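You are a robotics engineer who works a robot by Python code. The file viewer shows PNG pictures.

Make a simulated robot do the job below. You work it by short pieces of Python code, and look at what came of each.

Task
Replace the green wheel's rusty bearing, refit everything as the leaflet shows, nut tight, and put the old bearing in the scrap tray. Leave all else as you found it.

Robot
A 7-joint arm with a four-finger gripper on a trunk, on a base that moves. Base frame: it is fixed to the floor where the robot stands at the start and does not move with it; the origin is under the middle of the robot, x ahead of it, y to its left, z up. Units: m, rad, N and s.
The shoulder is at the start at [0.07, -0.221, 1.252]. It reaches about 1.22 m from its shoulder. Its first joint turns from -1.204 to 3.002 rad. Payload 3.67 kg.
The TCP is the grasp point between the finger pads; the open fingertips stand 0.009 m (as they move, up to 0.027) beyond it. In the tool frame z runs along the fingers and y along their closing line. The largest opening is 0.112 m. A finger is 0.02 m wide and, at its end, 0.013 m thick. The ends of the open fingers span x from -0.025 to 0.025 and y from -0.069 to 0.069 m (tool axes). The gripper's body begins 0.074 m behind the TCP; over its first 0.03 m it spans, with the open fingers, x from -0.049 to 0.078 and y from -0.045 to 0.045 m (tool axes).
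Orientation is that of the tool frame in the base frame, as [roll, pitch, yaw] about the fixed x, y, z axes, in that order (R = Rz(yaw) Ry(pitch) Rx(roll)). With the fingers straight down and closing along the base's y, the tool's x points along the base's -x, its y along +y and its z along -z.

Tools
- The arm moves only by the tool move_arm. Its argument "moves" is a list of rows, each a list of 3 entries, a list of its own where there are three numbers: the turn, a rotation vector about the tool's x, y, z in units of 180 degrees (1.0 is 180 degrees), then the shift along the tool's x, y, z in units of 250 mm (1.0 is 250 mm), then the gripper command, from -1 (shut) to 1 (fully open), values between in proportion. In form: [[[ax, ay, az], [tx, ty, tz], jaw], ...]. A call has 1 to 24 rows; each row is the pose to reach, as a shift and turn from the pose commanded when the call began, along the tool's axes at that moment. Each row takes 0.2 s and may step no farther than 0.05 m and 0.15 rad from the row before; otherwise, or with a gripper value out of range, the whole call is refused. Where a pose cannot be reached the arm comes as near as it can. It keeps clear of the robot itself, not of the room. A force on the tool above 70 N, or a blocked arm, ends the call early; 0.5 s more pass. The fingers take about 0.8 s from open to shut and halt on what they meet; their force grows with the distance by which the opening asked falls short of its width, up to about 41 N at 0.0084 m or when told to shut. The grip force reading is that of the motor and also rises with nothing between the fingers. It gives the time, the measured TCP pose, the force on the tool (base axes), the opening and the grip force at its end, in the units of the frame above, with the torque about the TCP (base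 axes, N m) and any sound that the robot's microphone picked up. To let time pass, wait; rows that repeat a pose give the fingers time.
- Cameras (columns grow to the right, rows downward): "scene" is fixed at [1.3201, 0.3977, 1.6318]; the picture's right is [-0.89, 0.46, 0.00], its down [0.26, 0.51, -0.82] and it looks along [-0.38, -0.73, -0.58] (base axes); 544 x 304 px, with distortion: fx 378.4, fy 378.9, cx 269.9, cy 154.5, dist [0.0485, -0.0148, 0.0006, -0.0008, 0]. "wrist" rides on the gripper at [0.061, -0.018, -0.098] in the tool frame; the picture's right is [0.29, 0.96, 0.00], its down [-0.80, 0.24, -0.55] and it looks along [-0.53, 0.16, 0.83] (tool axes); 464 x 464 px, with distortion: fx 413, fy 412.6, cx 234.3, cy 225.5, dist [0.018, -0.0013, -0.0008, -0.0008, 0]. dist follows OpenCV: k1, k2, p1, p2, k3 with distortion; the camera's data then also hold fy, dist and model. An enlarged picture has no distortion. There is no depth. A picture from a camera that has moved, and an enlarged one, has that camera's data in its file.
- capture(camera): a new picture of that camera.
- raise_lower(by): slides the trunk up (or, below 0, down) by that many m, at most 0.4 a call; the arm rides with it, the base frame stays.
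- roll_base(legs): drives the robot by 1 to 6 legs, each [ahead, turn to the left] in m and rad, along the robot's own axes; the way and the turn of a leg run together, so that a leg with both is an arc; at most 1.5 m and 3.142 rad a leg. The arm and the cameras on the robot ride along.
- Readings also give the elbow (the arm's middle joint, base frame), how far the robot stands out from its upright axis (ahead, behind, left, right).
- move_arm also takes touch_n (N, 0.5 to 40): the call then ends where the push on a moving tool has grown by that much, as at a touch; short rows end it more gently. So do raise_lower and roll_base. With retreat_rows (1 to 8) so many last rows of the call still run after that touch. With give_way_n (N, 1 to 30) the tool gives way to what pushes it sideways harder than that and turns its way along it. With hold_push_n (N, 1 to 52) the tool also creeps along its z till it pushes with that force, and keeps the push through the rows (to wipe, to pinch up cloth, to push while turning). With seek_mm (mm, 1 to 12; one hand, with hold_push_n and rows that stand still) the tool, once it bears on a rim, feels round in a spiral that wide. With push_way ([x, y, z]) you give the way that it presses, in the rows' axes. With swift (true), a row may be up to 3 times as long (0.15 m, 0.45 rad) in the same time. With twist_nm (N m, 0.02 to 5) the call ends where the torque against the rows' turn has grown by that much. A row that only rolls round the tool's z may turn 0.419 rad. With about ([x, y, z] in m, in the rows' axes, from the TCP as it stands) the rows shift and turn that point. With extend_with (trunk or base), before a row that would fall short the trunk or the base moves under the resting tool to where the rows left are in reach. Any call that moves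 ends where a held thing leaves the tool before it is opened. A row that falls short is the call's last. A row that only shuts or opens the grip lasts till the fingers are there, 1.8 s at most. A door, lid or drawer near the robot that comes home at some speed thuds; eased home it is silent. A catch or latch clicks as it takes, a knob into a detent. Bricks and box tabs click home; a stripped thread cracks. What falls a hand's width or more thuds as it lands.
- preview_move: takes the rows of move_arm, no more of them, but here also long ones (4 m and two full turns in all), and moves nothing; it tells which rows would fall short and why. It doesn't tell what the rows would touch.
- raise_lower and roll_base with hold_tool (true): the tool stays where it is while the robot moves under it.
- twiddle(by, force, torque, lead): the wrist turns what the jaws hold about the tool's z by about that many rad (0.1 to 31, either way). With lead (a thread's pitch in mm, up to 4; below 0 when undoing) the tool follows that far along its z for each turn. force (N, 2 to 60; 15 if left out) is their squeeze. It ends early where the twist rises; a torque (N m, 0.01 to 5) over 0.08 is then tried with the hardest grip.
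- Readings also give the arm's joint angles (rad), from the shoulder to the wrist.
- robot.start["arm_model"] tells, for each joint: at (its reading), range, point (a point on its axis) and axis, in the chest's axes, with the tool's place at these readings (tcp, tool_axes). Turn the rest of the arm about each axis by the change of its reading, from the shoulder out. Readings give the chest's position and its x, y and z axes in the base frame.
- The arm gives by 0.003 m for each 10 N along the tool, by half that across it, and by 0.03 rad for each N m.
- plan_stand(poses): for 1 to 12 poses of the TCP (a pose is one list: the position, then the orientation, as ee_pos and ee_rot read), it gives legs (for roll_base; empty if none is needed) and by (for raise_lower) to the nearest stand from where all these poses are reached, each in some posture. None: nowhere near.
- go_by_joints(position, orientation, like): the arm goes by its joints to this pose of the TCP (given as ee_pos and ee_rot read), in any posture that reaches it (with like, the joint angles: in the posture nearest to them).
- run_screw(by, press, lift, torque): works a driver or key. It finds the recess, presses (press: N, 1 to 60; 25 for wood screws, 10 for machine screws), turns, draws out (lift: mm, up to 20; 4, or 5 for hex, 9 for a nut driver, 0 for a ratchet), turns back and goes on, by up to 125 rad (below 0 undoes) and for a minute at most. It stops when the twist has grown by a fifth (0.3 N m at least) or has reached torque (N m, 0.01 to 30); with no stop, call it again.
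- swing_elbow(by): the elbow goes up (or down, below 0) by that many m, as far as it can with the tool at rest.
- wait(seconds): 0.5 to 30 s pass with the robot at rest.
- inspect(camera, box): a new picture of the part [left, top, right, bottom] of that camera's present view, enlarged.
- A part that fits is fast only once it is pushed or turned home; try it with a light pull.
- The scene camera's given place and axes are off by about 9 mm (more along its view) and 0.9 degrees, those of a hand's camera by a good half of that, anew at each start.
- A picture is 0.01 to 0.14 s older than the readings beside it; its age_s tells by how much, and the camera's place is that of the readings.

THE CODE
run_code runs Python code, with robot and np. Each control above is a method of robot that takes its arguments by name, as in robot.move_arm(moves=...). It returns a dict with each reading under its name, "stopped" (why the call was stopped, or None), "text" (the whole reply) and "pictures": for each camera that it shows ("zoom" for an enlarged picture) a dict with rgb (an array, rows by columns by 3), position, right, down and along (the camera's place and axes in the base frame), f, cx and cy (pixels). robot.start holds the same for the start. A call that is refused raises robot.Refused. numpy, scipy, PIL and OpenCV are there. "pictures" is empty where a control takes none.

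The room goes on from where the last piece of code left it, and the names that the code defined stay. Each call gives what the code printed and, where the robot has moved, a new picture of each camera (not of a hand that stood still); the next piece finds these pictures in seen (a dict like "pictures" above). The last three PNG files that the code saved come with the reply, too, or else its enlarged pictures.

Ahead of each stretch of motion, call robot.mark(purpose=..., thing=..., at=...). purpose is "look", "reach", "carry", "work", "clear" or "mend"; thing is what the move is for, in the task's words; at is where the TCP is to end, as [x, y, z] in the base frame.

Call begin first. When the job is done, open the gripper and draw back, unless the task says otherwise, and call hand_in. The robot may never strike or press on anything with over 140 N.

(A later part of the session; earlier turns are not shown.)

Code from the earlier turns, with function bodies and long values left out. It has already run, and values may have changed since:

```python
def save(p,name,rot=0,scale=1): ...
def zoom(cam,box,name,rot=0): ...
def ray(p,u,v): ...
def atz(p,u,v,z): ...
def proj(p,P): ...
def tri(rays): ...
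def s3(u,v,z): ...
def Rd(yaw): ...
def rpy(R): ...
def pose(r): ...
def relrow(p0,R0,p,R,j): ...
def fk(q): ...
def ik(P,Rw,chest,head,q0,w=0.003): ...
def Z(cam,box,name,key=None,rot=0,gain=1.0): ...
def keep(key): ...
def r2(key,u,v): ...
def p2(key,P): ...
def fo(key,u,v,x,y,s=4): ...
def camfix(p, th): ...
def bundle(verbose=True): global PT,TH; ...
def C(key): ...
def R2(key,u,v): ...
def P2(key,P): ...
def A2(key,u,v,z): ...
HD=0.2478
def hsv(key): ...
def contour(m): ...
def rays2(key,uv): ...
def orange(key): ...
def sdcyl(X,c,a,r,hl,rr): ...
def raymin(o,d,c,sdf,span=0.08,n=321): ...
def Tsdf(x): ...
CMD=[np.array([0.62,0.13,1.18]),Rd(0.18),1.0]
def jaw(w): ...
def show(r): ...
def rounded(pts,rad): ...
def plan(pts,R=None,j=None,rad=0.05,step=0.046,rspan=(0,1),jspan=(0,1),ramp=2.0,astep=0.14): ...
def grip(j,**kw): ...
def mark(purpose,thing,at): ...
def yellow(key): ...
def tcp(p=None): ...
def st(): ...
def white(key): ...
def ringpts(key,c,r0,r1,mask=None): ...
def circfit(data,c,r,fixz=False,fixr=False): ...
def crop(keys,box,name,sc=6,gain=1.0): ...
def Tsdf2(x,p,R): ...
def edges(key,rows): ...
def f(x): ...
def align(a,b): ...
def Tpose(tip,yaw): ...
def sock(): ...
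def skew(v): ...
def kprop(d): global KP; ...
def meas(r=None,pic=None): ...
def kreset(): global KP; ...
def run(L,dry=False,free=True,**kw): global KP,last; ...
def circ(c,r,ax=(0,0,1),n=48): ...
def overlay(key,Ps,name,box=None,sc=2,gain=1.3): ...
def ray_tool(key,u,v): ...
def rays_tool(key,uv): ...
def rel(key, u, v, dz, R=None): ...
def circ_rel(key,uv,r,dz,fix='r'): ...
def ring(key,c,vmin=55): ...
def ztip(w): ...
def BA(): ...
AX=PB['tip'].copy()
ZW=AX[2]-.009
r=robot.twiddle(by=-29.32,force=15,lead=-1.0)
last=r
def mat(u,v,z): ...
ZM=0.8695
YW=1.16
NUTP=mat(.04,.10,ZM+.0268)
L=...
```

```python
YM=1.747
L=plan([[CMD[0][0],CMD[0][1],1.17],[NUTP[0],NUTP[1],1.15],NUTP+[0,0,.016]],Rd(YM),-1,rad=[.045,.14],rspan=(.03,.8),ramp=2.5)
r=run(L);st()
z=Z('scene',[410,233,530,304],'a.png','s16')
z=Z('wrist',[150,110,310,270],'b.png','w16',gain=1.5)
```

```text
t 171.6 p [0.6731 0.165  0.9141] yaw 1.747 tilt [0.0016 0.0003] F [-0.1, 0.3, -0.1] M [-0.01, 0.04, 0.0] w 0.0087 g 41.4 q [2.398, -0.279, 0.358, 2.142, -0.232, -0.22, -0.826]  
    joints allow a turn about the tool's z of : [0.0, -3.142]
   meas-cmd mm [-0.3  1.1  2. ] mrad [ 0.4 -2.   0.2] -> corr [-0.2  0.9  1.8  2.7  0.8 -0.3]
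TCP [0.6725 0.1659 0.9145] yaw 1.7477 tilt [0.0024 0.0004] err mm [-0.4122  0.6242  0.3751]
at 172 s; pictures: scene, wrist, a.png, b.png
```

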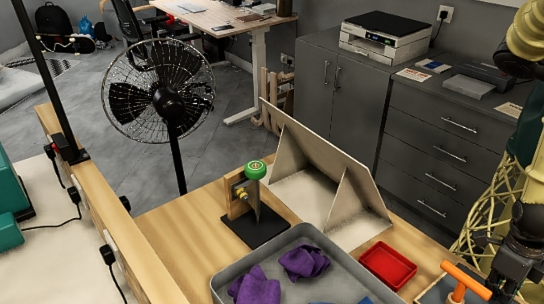

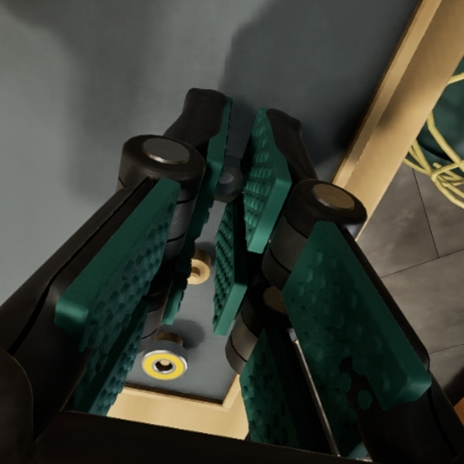

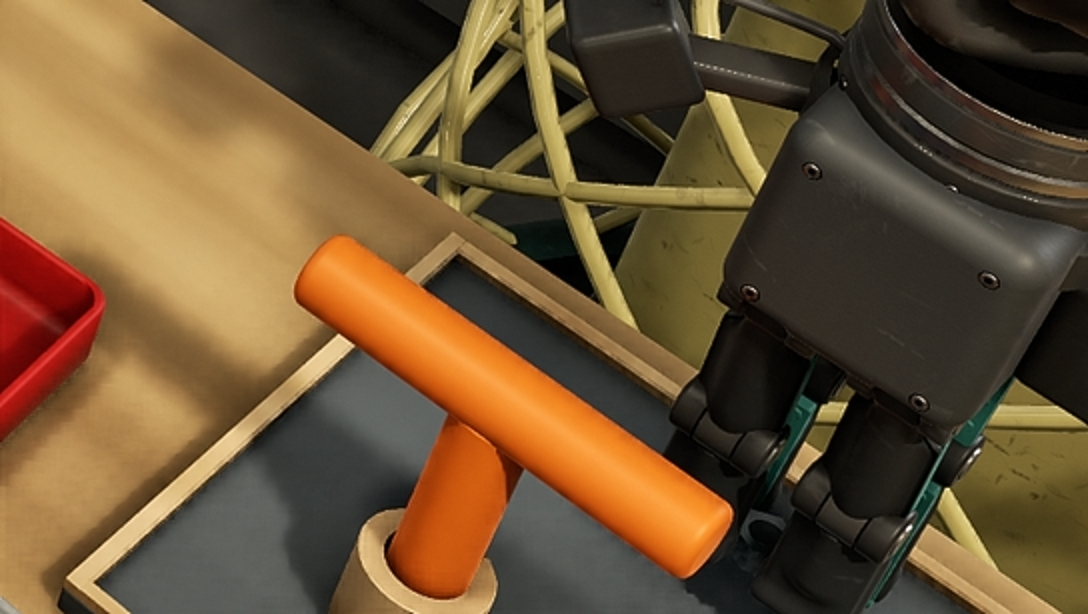

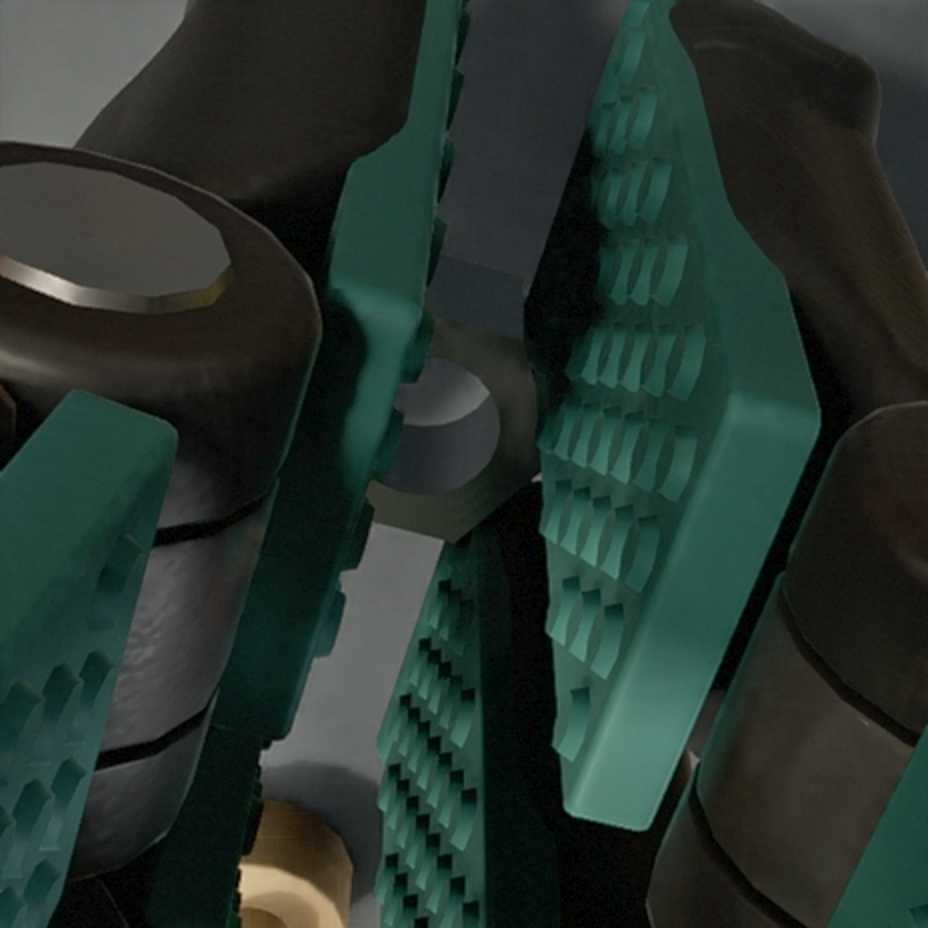

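```python
z=Z('wrist',[115,310,215,410],'b.png','w16n')
P=CMD[0].copy()
L=[(np.array([P[0],P[1],z]),Rd(YM),-1) for z in [.910,.905,.901,.899,.8975,.896,.8945,.893,.8915,.89,.8885]]
run(L,dry=True)
r=run(L,touch_n=3);st()
z=Z('scene',[410,233,530,304],'a.png','s17')
z=Z('wrist',[150,110,310,270],'c.png','w17',gain=1.5)
```

```text
11 every row is in reach
t 173.6 p [0.6737 0.1642 0.8965] yaw 1.747 tilt [ 0.0019 -0.0017] F [0.3, -0.2, 1.5] M [-0.01, 0.02, -0.03] w 0.0087 g 41.1 q [2.363, -0.293, 0.344, 2.133, -0.236, -0.194, -0.822] STOP stopped in row 8: the force on the tool changed by as much as was asked; the commanded pose now lies on the row's line, as far along as the tool got
    joints allow a turn about the tool's z of : [0.0, -3.142]
    stopped in row 8 : the force on the tool changed by as much as was asked; the commanded pose now lies on the row's line, as far along as the tool got
   meas-cmd mm [ 0.9 -0.4 -0. ] mrad [-1.1 -2.5 -0.1] -> corr [ 0.5 -0.2 -0.  -0.1 -0.8 -0.1]
TCP [0.674  0.1655 0.8961] yaw 1.7473 tilt [ 0.003  -0.0005] err mm [ 0.6102  0.4048 -0.1959]
at 174 s; pictures: scene, wrist, b.png, a.png, c.png
```

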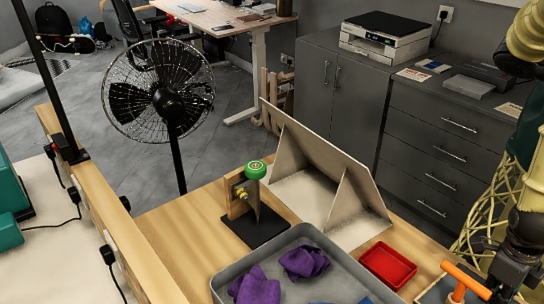

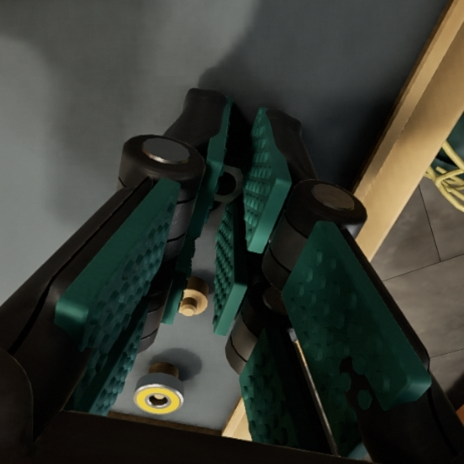

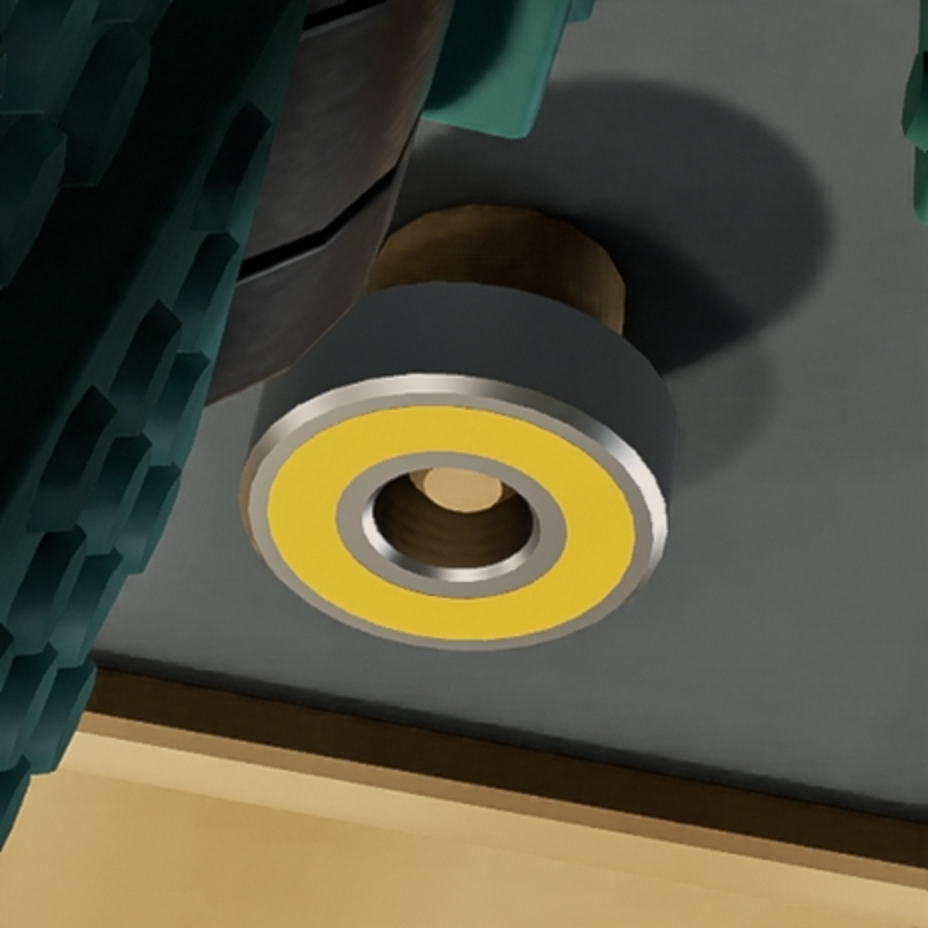

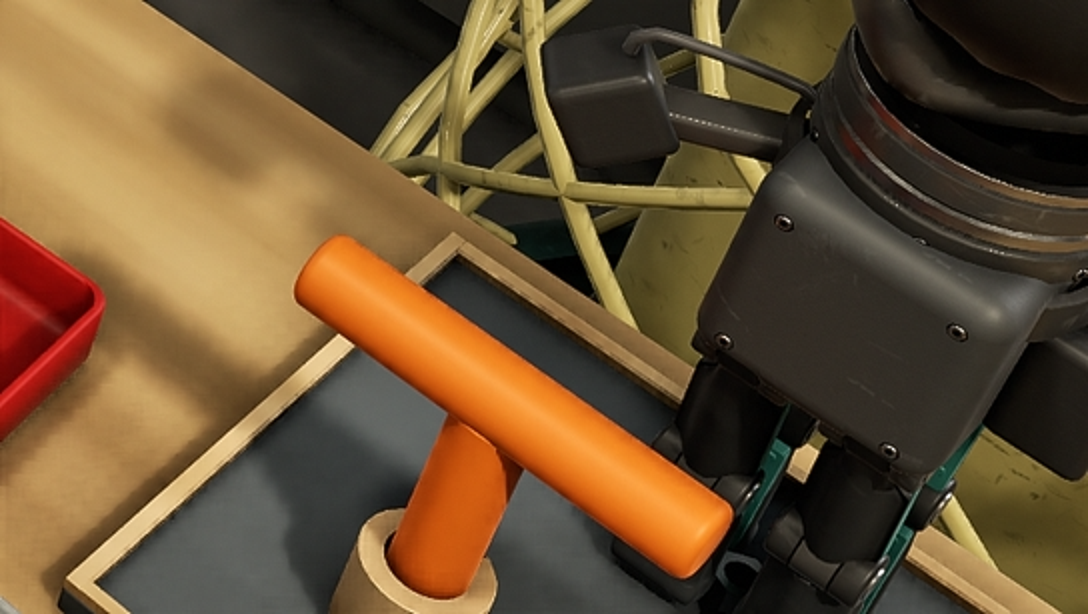

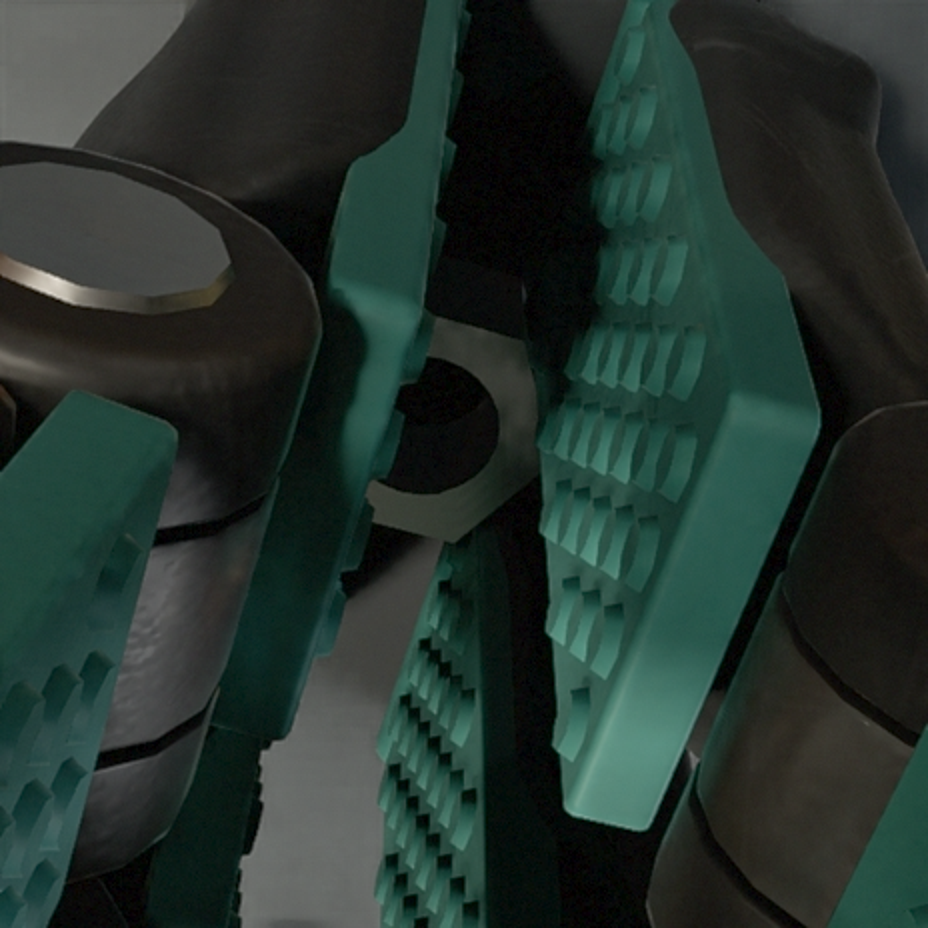

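```python
NUTP=CMD[0].copy();print(NUTP)
z=Z('scene',[212,128,302,178],'c.png','s18')
mark('clear','axle nut',NUTP+[0,0,.1])
r=grip(jaw(.018))
P=np.array([AX[0],AX[1],1.122])
L=plan([[NUTP[0],NUTP[1],1.15],P+[0,0,.05],P],Rd(YW),jaw(.075),rad=[.14,.045],rspan=(.3,.9),jspan=(.45,.8),ramp=2.5)
run(L,dry=True)
mark('reach','green wheel',[AX[0],AX[1],1.075])
r=run(L);st()
z=Z('scene',[212,128,302,178],'a.png','s19')
z=Z('wrist',[140,45,320,225],'b.png','w19')
```

```text
[0.6734 0.1651 0.8963]
t 174.2 p [0.6746 0.1636 0.8965] yaw 1.747 tilt [0.0016 0.0003] F [-0.2, -0.8, -0.5] M [-0.02, 0.01, -0.05] w 0.0179 g 0.0 q [2.363, -0.293, 0.344, 2.135, -0.236, -0.192, -0.822]  
    mean force : [0.07, 0.01, 0.34]
    joints allow a turn about the tool's z of : [0.0, -3.142]
   meas-cmd mm [ 0.6 -1.2  0.2] mrad [ 0.7 -0.6  0.2] -> corr [ 0.2 -0.4  0.1 -0.  -0.2  0.1]
20 every row is in reach
t 178.7 p [ 1.0258 -0.2817  1.1198] yaw 1.165 tilt [ 0.0003 -0.0034] F [-0.5, 0.0, 0.6] M [0.01, 0.03, -0.01] w 0.075 g 0.1 q [2.494, 0.415, -0.115, 1.545, -0.328, -0.908, -1.059]  
    joints allow a turn about the tool's z of : [5.061, -2.443]
   meas-cmd mm [ 0.2  3.2 -2.1] mrad [-2.9  0.1  4.3] -> corr [ 1.   1.4 -1.   0.1  1.1  2.5]
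TCP [ 1.0245 -0.282   1.12  ] yaw 1.1641 tilt [-0.0005 -0.0024] err mm [-1.5204  1.6429 -0.9829]
at 179 s; pictures: scene, wrist, c.png, a.png, b.png
```

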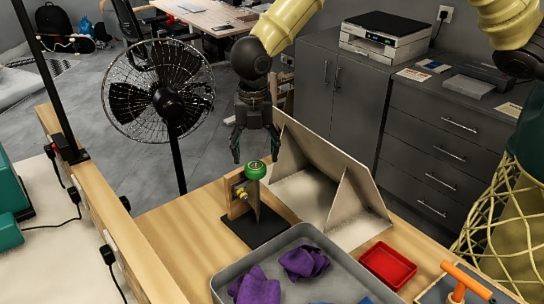

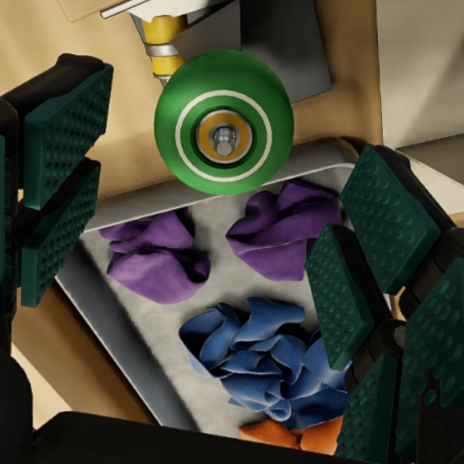

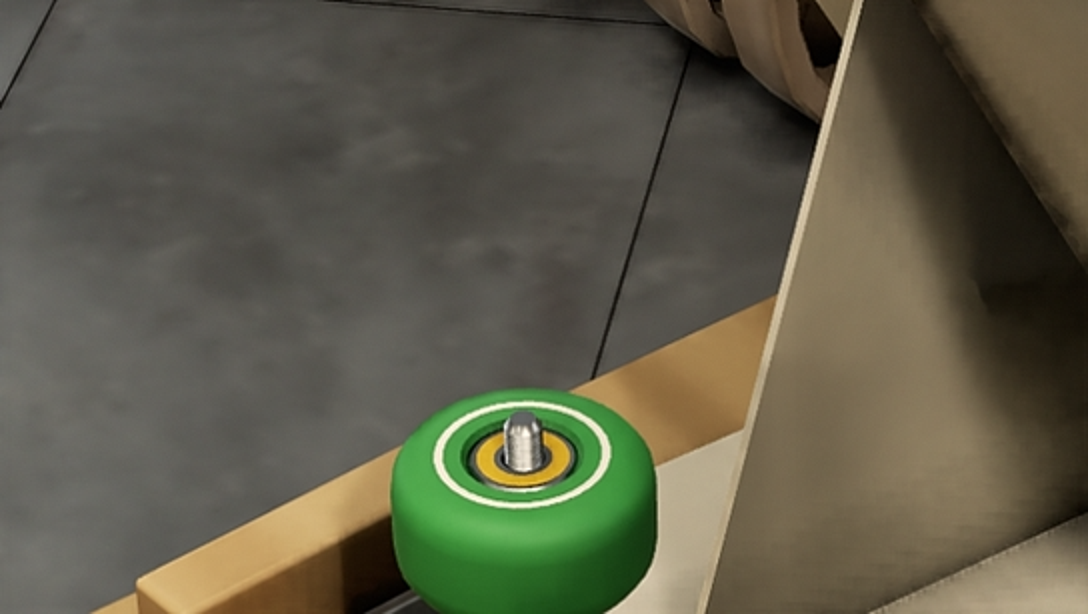

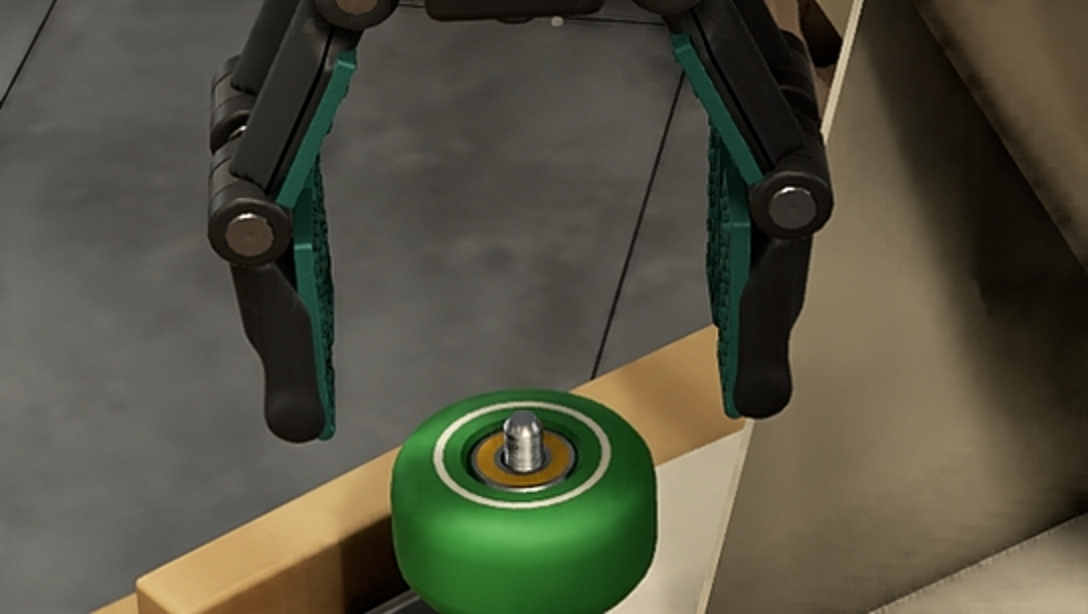

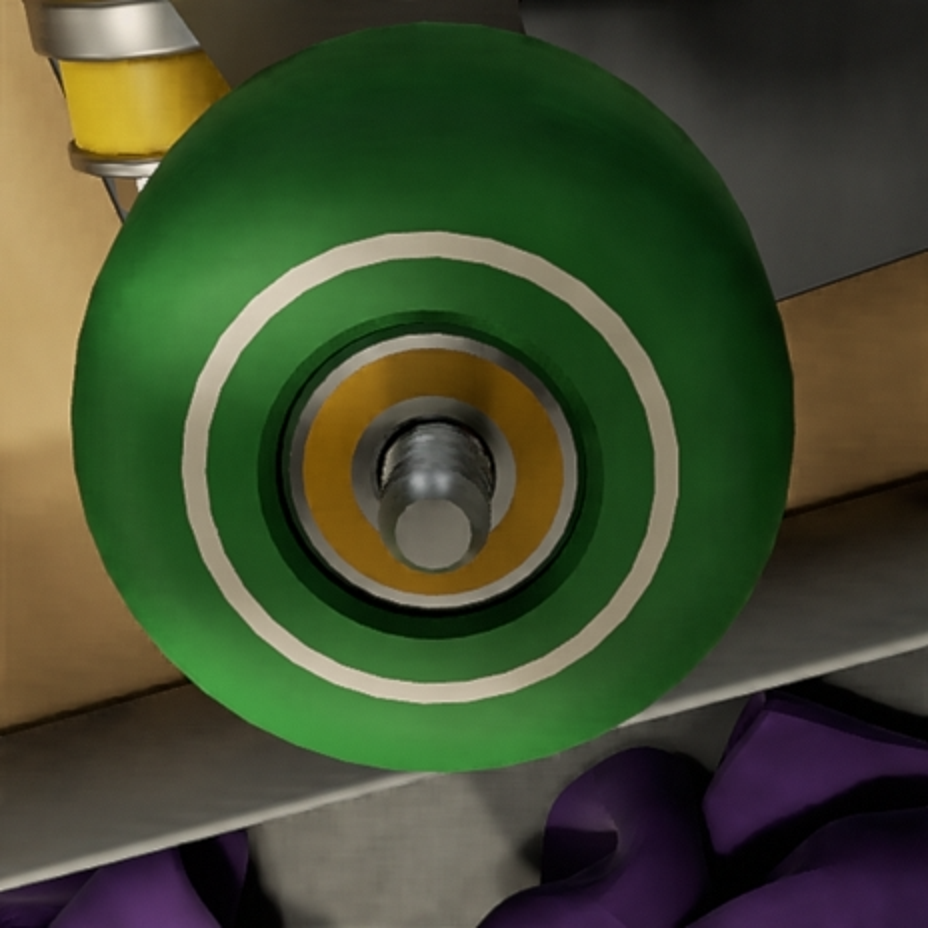

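```python
p,R=meas()
t=rel('w19',433,535,AX[2]-p[2]);print(t,t+p,CMD[0]+t)
uv=ring('w19',[AX[0],AX[1],ZW],90);x,e=circ_rel('w19',uv,.0169,ZW-p[2]);print(x,e,x+p)
print('board',tri([R2('s1',137,410),R2('1w',214,648)]),tri([R2('s1',179,450),R2('1w',244,653)]))
sv=list(CMD);WP=mat(.115,.2,ZM+.033)
print(WP,robot.preview_move(moves=[relrow(CMD[0],CMD[1],P,Rd(y),0) for P,y in [([WP[0],WP[1],1.15],.6),(WP,.6),([.654,.271,.9],1.16)]])['text'])
print(last['elbow'])
CH=np.array(last['chest position'])
for P,y in [(WP,.6),([.654,.271,.9],1.16)]:
    print(ik(P,Rd(y),CH,HD,np.array([2.36,-.29,.34,2.13,-.24,-.19,-.3])))
```

```text
[-0.0003 -0.0032 -0.0396] [ 1.0249 -0.285   1.0804] [ 1.0257 -0.2868  1.0815]
[ 0.0002 -0.0032 -0.049 ] 0.43882837843027567 [ 1.0253 -0.2851  1.0709]
board (array([ 1.0903, -0.3407,  1.0249]), [np.float64(0.0001399016360876895), np.float64(0.0001399016360876521)]) (array([ 1.087 , -0.3248,  1.0238]), [np.float64(0.00028356141906959125), np.float64(0.00028356141906959006)])
[0.7295 0.2759 0.9025] every row is in reach
[0.6269, -0.3105, 1.6112]
(array([ 2.3167, -0.4014,  0.3584,  1.8493, -0.0229, -0.396 ,  0.2004]), np.float64(4.139273576279246e-05), array([0.5764, 0.1193, 1.5527]))
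(array([ 2.36  , -0.4014,  0.4656,  1.9868, -0.2283, -0.3051, -0.0926]), np.float64(3.392983868626646e-05), array([0.5608, 0.1188, 1.5686]))
at 179 s; pictures: scene, wrist
```

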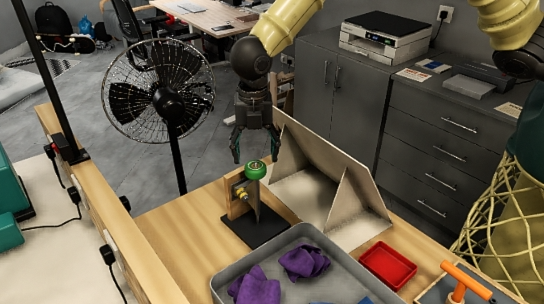

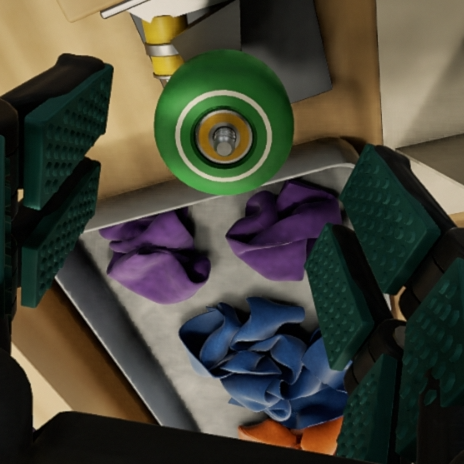

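```python
P=np.array([CMD[0][0]-.0006,CMD[0][1]-.002,1.073])
L=plan([P+[0,0,.03],P],Rd(YW),jaw(.064),rad=.01,step=.016,ramp=1.5)
L+=[(P,Rd(YW),jaw(.058)),(P,Rd(YW),jaw(.046))]
r=run(L,free=False);st()
z=Z('scene',[212,138,302,188],'a.png','s20')
z=Z('wrist',[120,120,340,340],'b.png','w20',gain=1.4)
```

```text
t 181.2 p [ 1.0246 -0.2863  1.0705] yaw 1.153 tilt [-0.0019 -0.0057] F [-2.1, 0.9, 0.1] M [0.03, 0.06, 0.02] w 0.0528 g 24.6 q [2.435, 0.428, -0.113, 1.553, -0.333, -0.838, -1.052]  
    mean force : [-1.46, 0.74, -0.17]
    joints allow a turn about the tool's z of : [5.061, -2.443]
   meas-cmd mm [-0.4 -0.6 -1.6]
TCP [ 1.0254 -0.286   1.0723] yaw 1.1572 tilt [-0.0016 -0.0026] err mm [ 0.0091 -0.425  -0.6777]
at 181 s; pictures: scene, wrist, a.png, b.png
```

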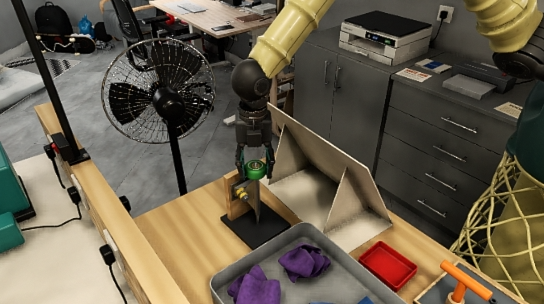

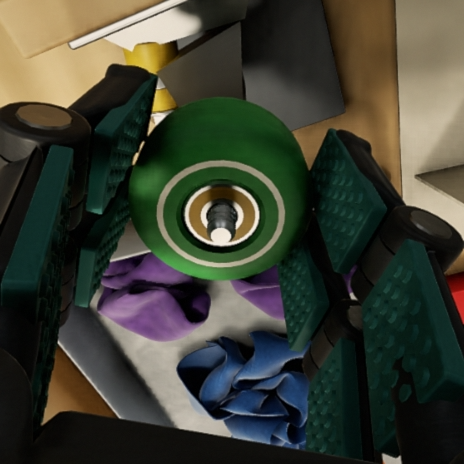

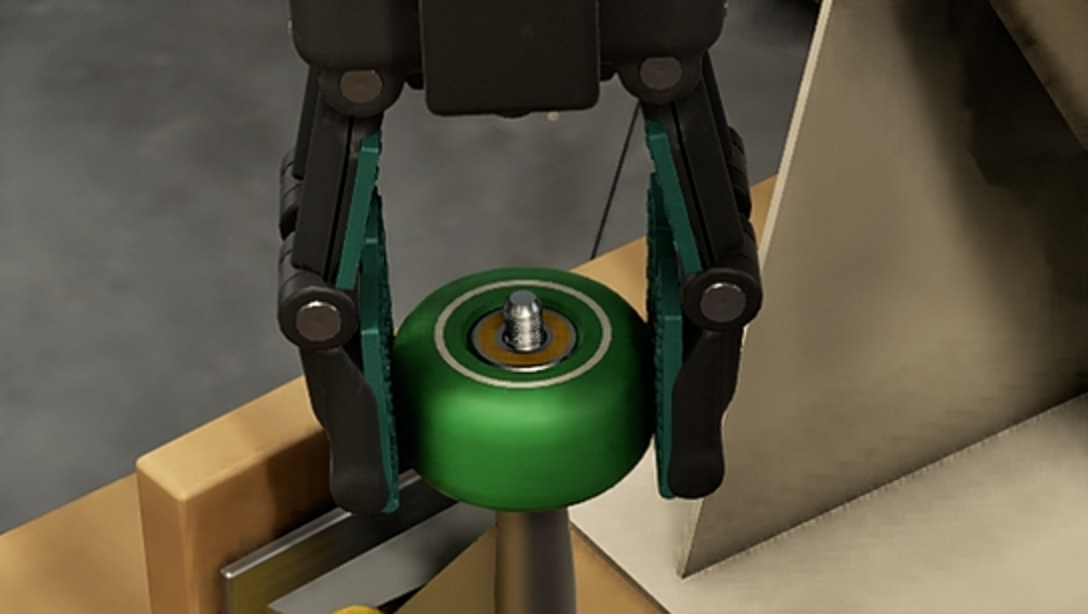

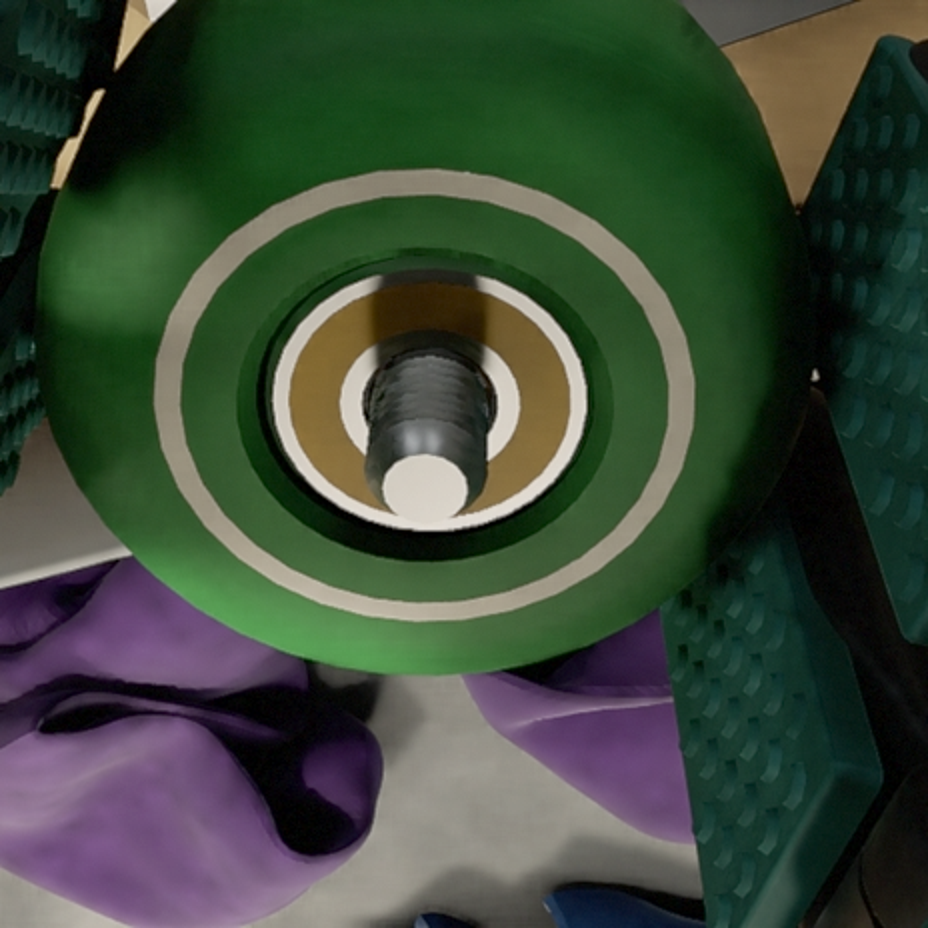

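```python
WG=(CMD[0].copy(),meas())
mark('carry','green wheel off the axle to the parts mat',WP)
P=CMD[0]+[-.0002,.0002,0]
L=[(P+[0,0,z],CMD[1],CMD[2]) for z in [.001,.004,.008,.013,.018,.023,.028,.033,.038,.043,.048,.053,.058,.063]]
r=run(L,touch_n=12);st()
z=Z('scene',[212,134,302,184],'a.png','s21')
z=Z('wrist',[120,120,340,340],'b.png','w21',gain=1.4)
```

```text
t 184.4 p [ 1.0255 -0.2845  1.1372] yaw 1.154 tilt [ 0.0016 -0.0029] F [0.7, -0.1, -0.9] M [0.04, 0.02, -0.01] w 0.0528 g 24.3 q [2.513, 0.414, -0.12, 1.536, -0.325, -0.932, -1.058]  
    joints allow a turn about the tool's z of : [5.061, -2.443]
   meas-cmd mm [0.6 0.8 2.2] mrad [-3.1 -1.6 -5.9] -> corr [ 0.1  0.4  0.9 -1.3 -0.3  0.1]
TCP [ 1.0261 -0.2847  1.1392] yaw 1.1546 tilt [ 0.0016 -0.0034] err mm [0.7636 0.3064 2.2875]
at 184 s; pictures: scene, wrist, a.png, b.png
```

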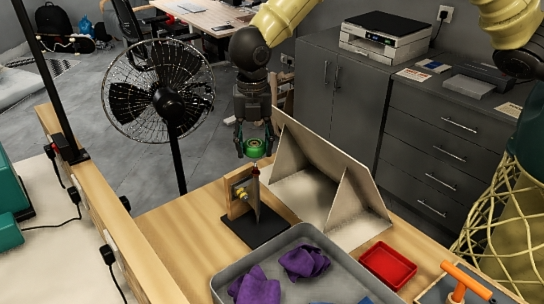

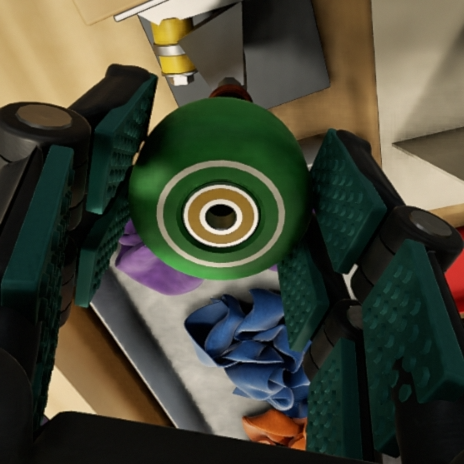

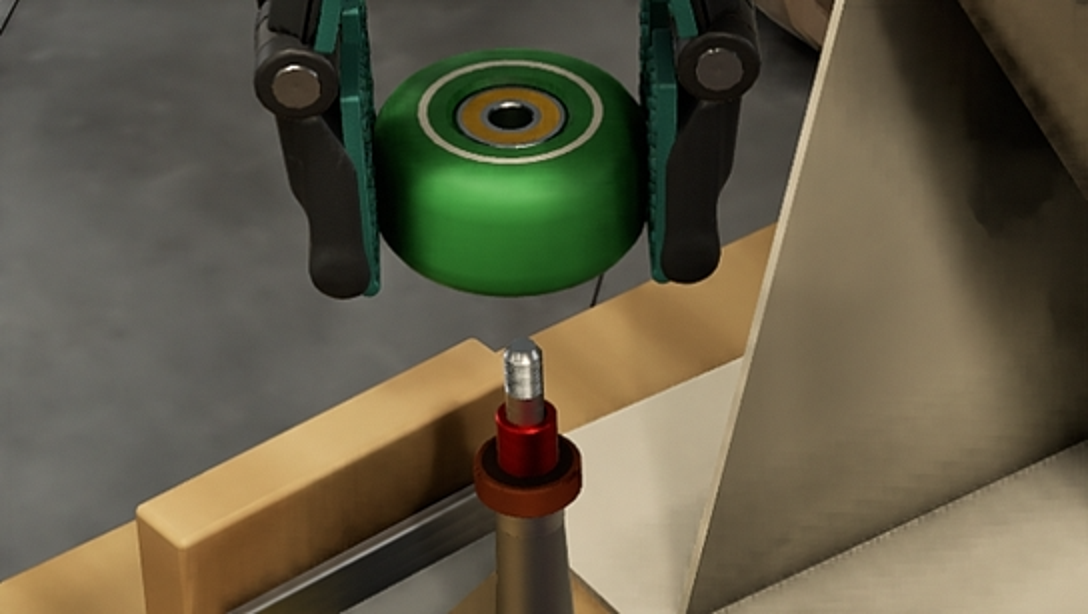

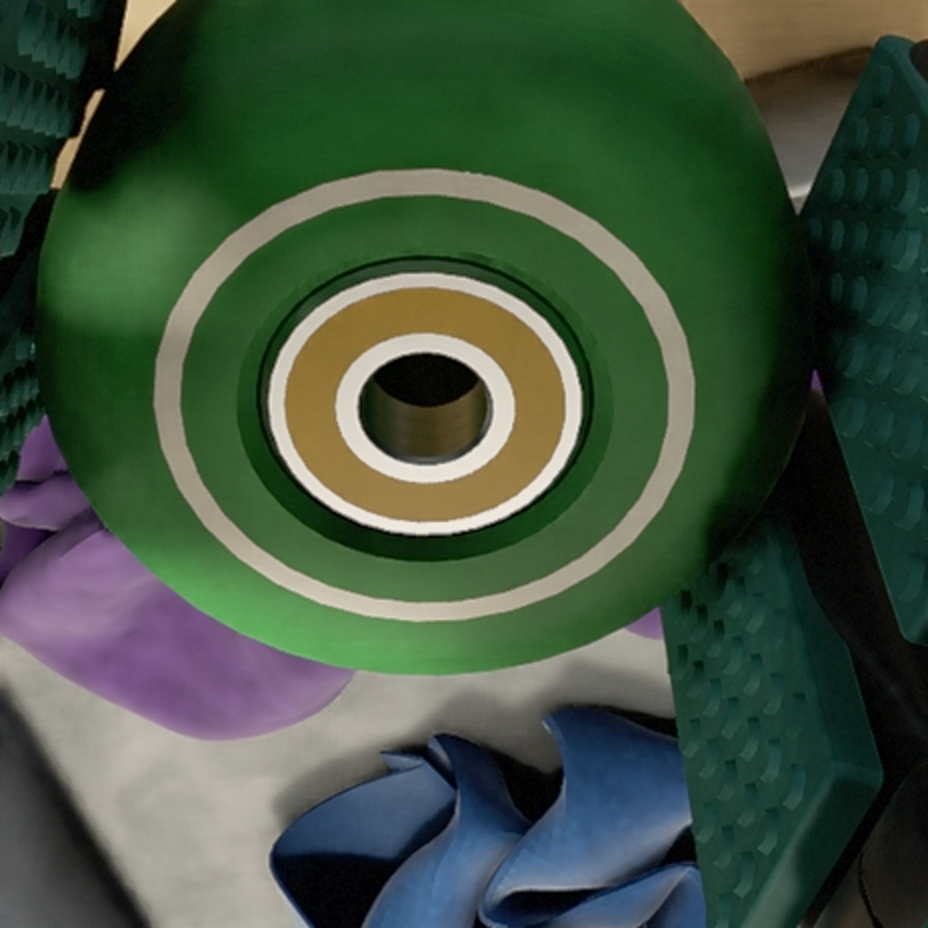

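```python
WP=mat(.115,.2,.9005);YWP=0.6
L=plan([[CMD[0][0],CMD[0][1],1.165],[WP[0],WP[1],1.14],WP+[0,0,.018]],Rd(YWP),None,rad=[.028,.14],rspan=(.1,.8),ramp=2.5)
run(L,dry=True)
r=run(L)
P=CMD[0].copy()
L=[(np.array([P[0],P[1],z]),Rd(YWP),CMD[2]) for z in [.913,.908,.905,.903,.9015,.900,.8985,.897,.8955]]
r=run(L,touch_n=3);st()
z=Z('wrist',[120,120,340,340],'b.png','w22',gain=1.4)
```

```text
21 every row is in reach
t 189.6 p [0.7324 0.2763 0.9187] yaw 0.603 tilt [-0.0023  0.0016] F [0.3, -1.1, -0.3] M [-0.03, 0.02, 0.01] w 0.0528 g 23.8 q [2.307, -0.298, 0.431, 1.857, -0.309, -0.436, 0.431]  
    joints allow a turn about the tool's z of : [0.0, -4.189]
   meas-cmd mm [ 2.6 -0.9  0.2] mrad [1.5 0.9 2.7] -> corr [ 0.8 -0.1  0.  -0.1 -0.1 -0.9]
t 191.9 p [0.7308 0.2736 0.897 ] yaw 0.603 tilt [-0.0023  0.0016] F [-0.5, -0.4, 0.4] M [0.0, -0.04, -0.02] w 0.0528 g 23.9 q [2.267, -0.297, 0.431, 1.848, -0.372, -0.419, 0.485] STOP stopped in row 9: the force on the tool changed by as much as was asked; the commanded pose now lies on the row's line, as far along as the tool got
    joints allow a turn about the tool's z of : [0.0, -4.189]
    stopped in row 9 : the force on the tool changed by as much as was asked; the commanded pose now lies on the row's line, as far along as the tool got
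   meas-cmd mm [ 0.3 -1.3  0. ] mrad [0.7 2.4 2.5] -> corr [ 0.  -0.3  0.  -0.2  0.2  0.7]
TCP [0.7303 0.2756 0.8992] yaw 0.6024 tilt [-0.0026 -0.0001] err mm [-0.0255  0.0828  1.1013]
at 192 s; pictures: scene, wrist, b.png
```

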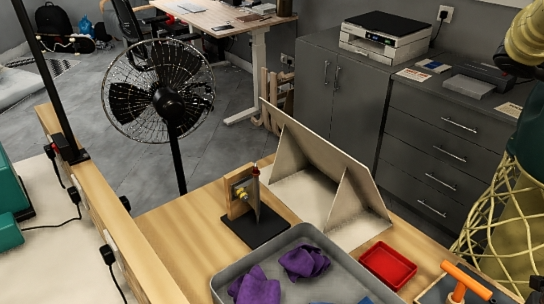

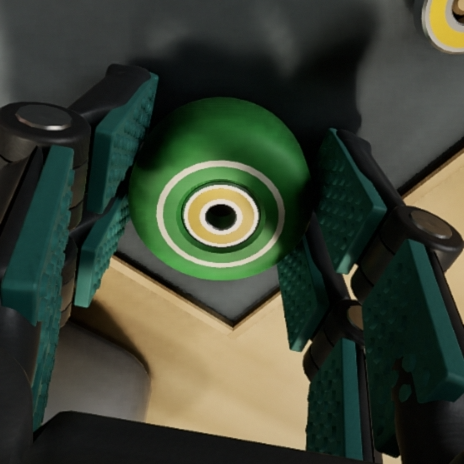

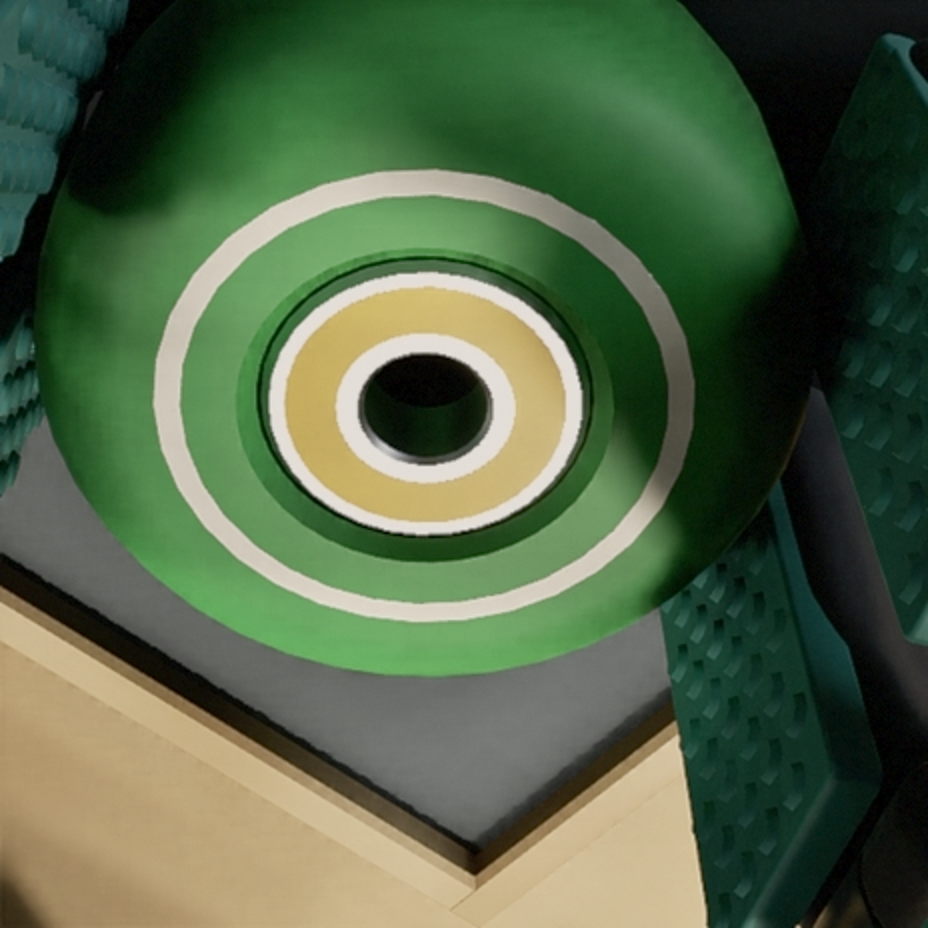

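```python
WP=CMD[0].copy()
z=Z('scene',[212,142,302,192],'c.png','s22')
def onaxis(z): return np.array([AX[0],AX[1],z])
overlay('s22',circ(onaxis(1.0646),.006,n=24)+circ(onaxis(1.0526),.011,n=30)+circ(onaxis(1.0456),.011,n=30)+circ(AX,.0026,n=10),'c.png',[440,220,620,440],4)
mark('clear','green wheel',WP+[0,0,.1])
r=grip(jaw(.066))
P=onaxis(1.122)
L=plan([[WP[0],WP[1],1.14],P+[0,0,.05],P],Rd(YW),jaw(.03),rad=[.14,.045],rspan=(.25,.9),jspan=(.45,.8),ramp=2.5)
run(L,dry=True)
mark('reach','red spacer',onaxis(1.081))
r=run(L);st()
z=Z('scene',[212,134,302,184],'a.png','s23')
z=Z('wrist',[170,70,290,190],'b.png','w23',gain=1.4)
```

```text
t 192.6 p [0.731  0.2736 0.8968] yaw 0.603 tilt [-0.0039  0.0004] F [-0.6, -0.2, -0.1] M [-0.01, -0.02, 0.01] w 0.0659 g 0.0 q [2.267, -0.297, 0.431, 1.848, -0.374, -0.419, 0.485]  
    mean force : [0.1, 0.15, -0.04]
    joints allow a turn about the tool's z of : [0.0, -4.189]
   meas-cmd mm [ 0.4 -1.  -0.3] mrad [0.4 3.3 1.9] -> corr [ 0.1 -0.2 -0.1 -0.1  0.3  0.4]
22 every row is in reach
t 198.2 p [ 1.024  -0.2869  1.121 ] yaw 1.160 tilt [0.0013 0.0016] F [-0.3, -0.1, -0.1] M [0.01, -0.02, -0.03] w 0.0306 g 0.0 q [2.487, 0.702, 0.197, 1.548, -0.789, -1.066, -0.757]  
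    joints allow a turn about the tool's z of : [5.061, -2.443]
   meas-cmd mm [-1.  -2.  -0.7] mrad [ 2.  -1.2  0.6] -> corr [-1.  -1.  -0.6  1.  -0.1 -1.8]
TCP [ 1.0239 -0.2871  1.1216] yaw 1.1617 tilt [0.0011 0.0024] err mm [-0.0185 -1.1203  0.125 ]
at 198 s; pictures: scene, wrist, c.png, a.png, b.png
```

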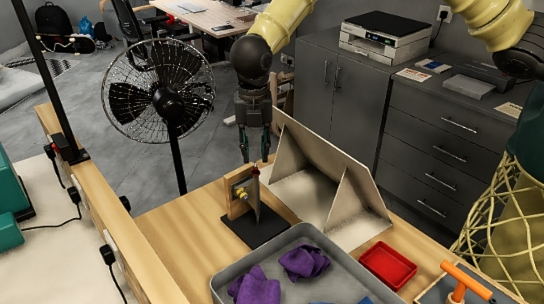

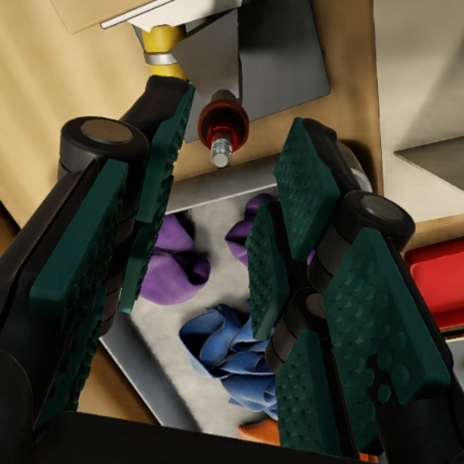

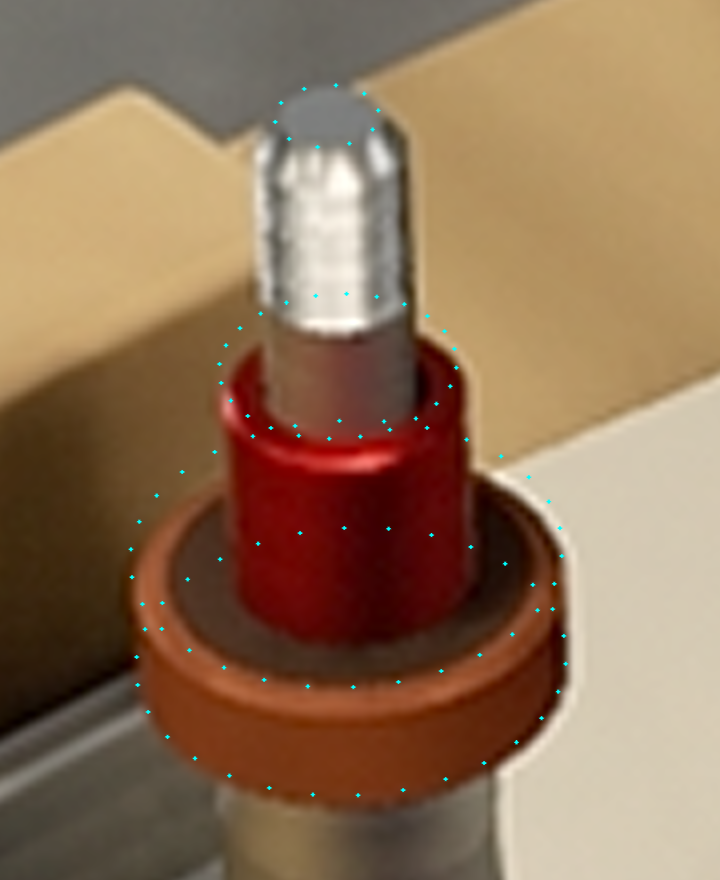

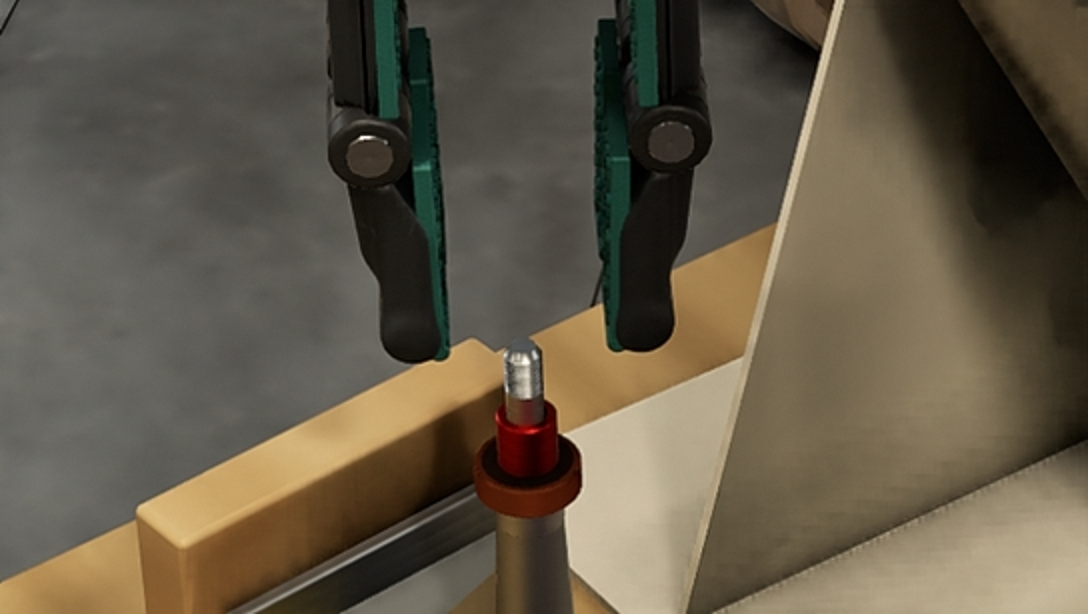

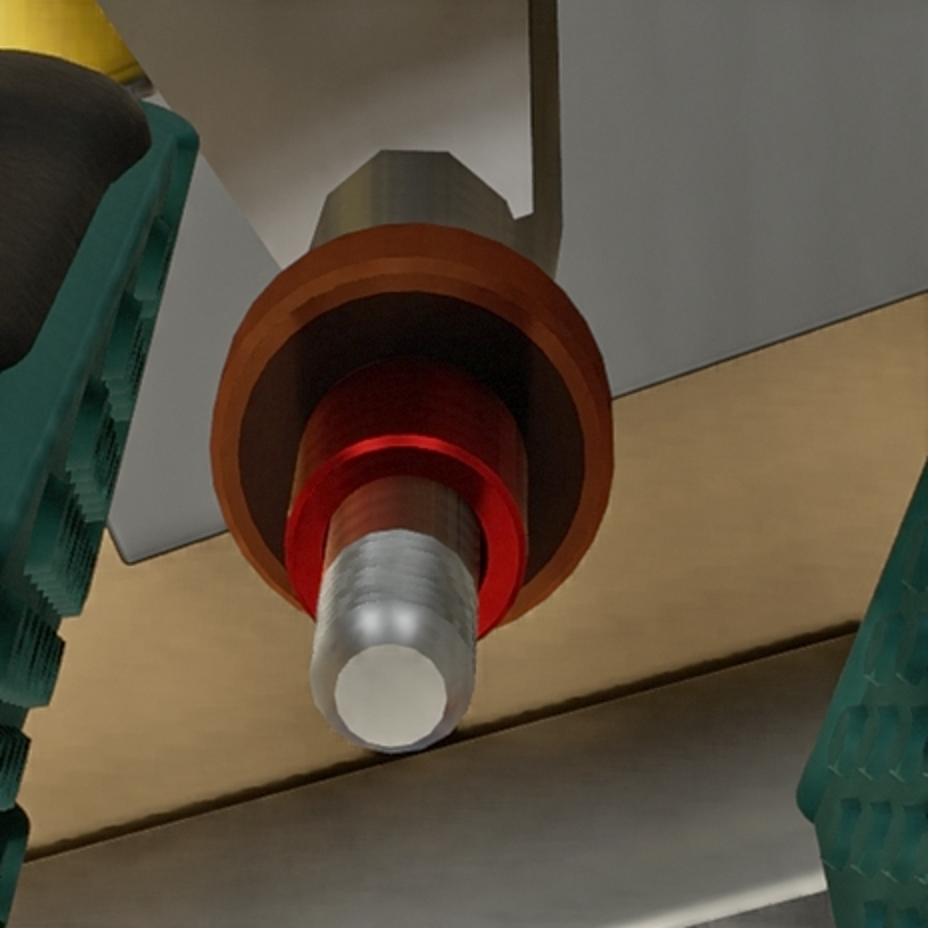

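```python
p,R=meas()
t=rel('w23',390,695,AX[2]-p[2]);print(t,t+p,CMD[0]+t)
P=onaxis(1.0802)+[0,.0003,0]
L=plan([P+[0,0,.03],P],Rd(YW),jaw(.019),rad=.01,step=.014,ramp=2)
r=run(L);st()
z=Z('scene',[212,134,302,184],'a.png','s24')
z=Z('wrist',[160,125,280,245],'b.png','w24',gain=1.4)
```

```text
[ 0.0017  0.0016 -0.0409] [ 1.0257 -0.2854  1.0804] [ 1.0256 -0.2844  1.0805]
t 199.6 p [ 1.0229 -0.2851  1.0808] yaw 1.161 tilt [-0.0025  0.0033] F [0.5, 0.2, 0.0] M [0.01, 0.0, 0.0] w 0.0193 g 0.1 q [2.438, 0.7, 0.192, 1.557, -0.794, -1.007, -0.752]  
    joints allow a turn about the tool's z of : [5.061, -2.443]
   meas-cmd mm [-1.6 -0.2  1.3] mrad [3.9 1.8 1.5] -> corr [-0.6 -0.2  0.5 -0.3 -0.2 -0.8]
TCP [ 1.0239 -0.2848  1.0823] yaw 1.1625 tilt [-0.0011  0.0044] err mm [-0.4372  0.0946  1.6024]
at 200 s; pictures: scene, wrist, a.png, b.png
```

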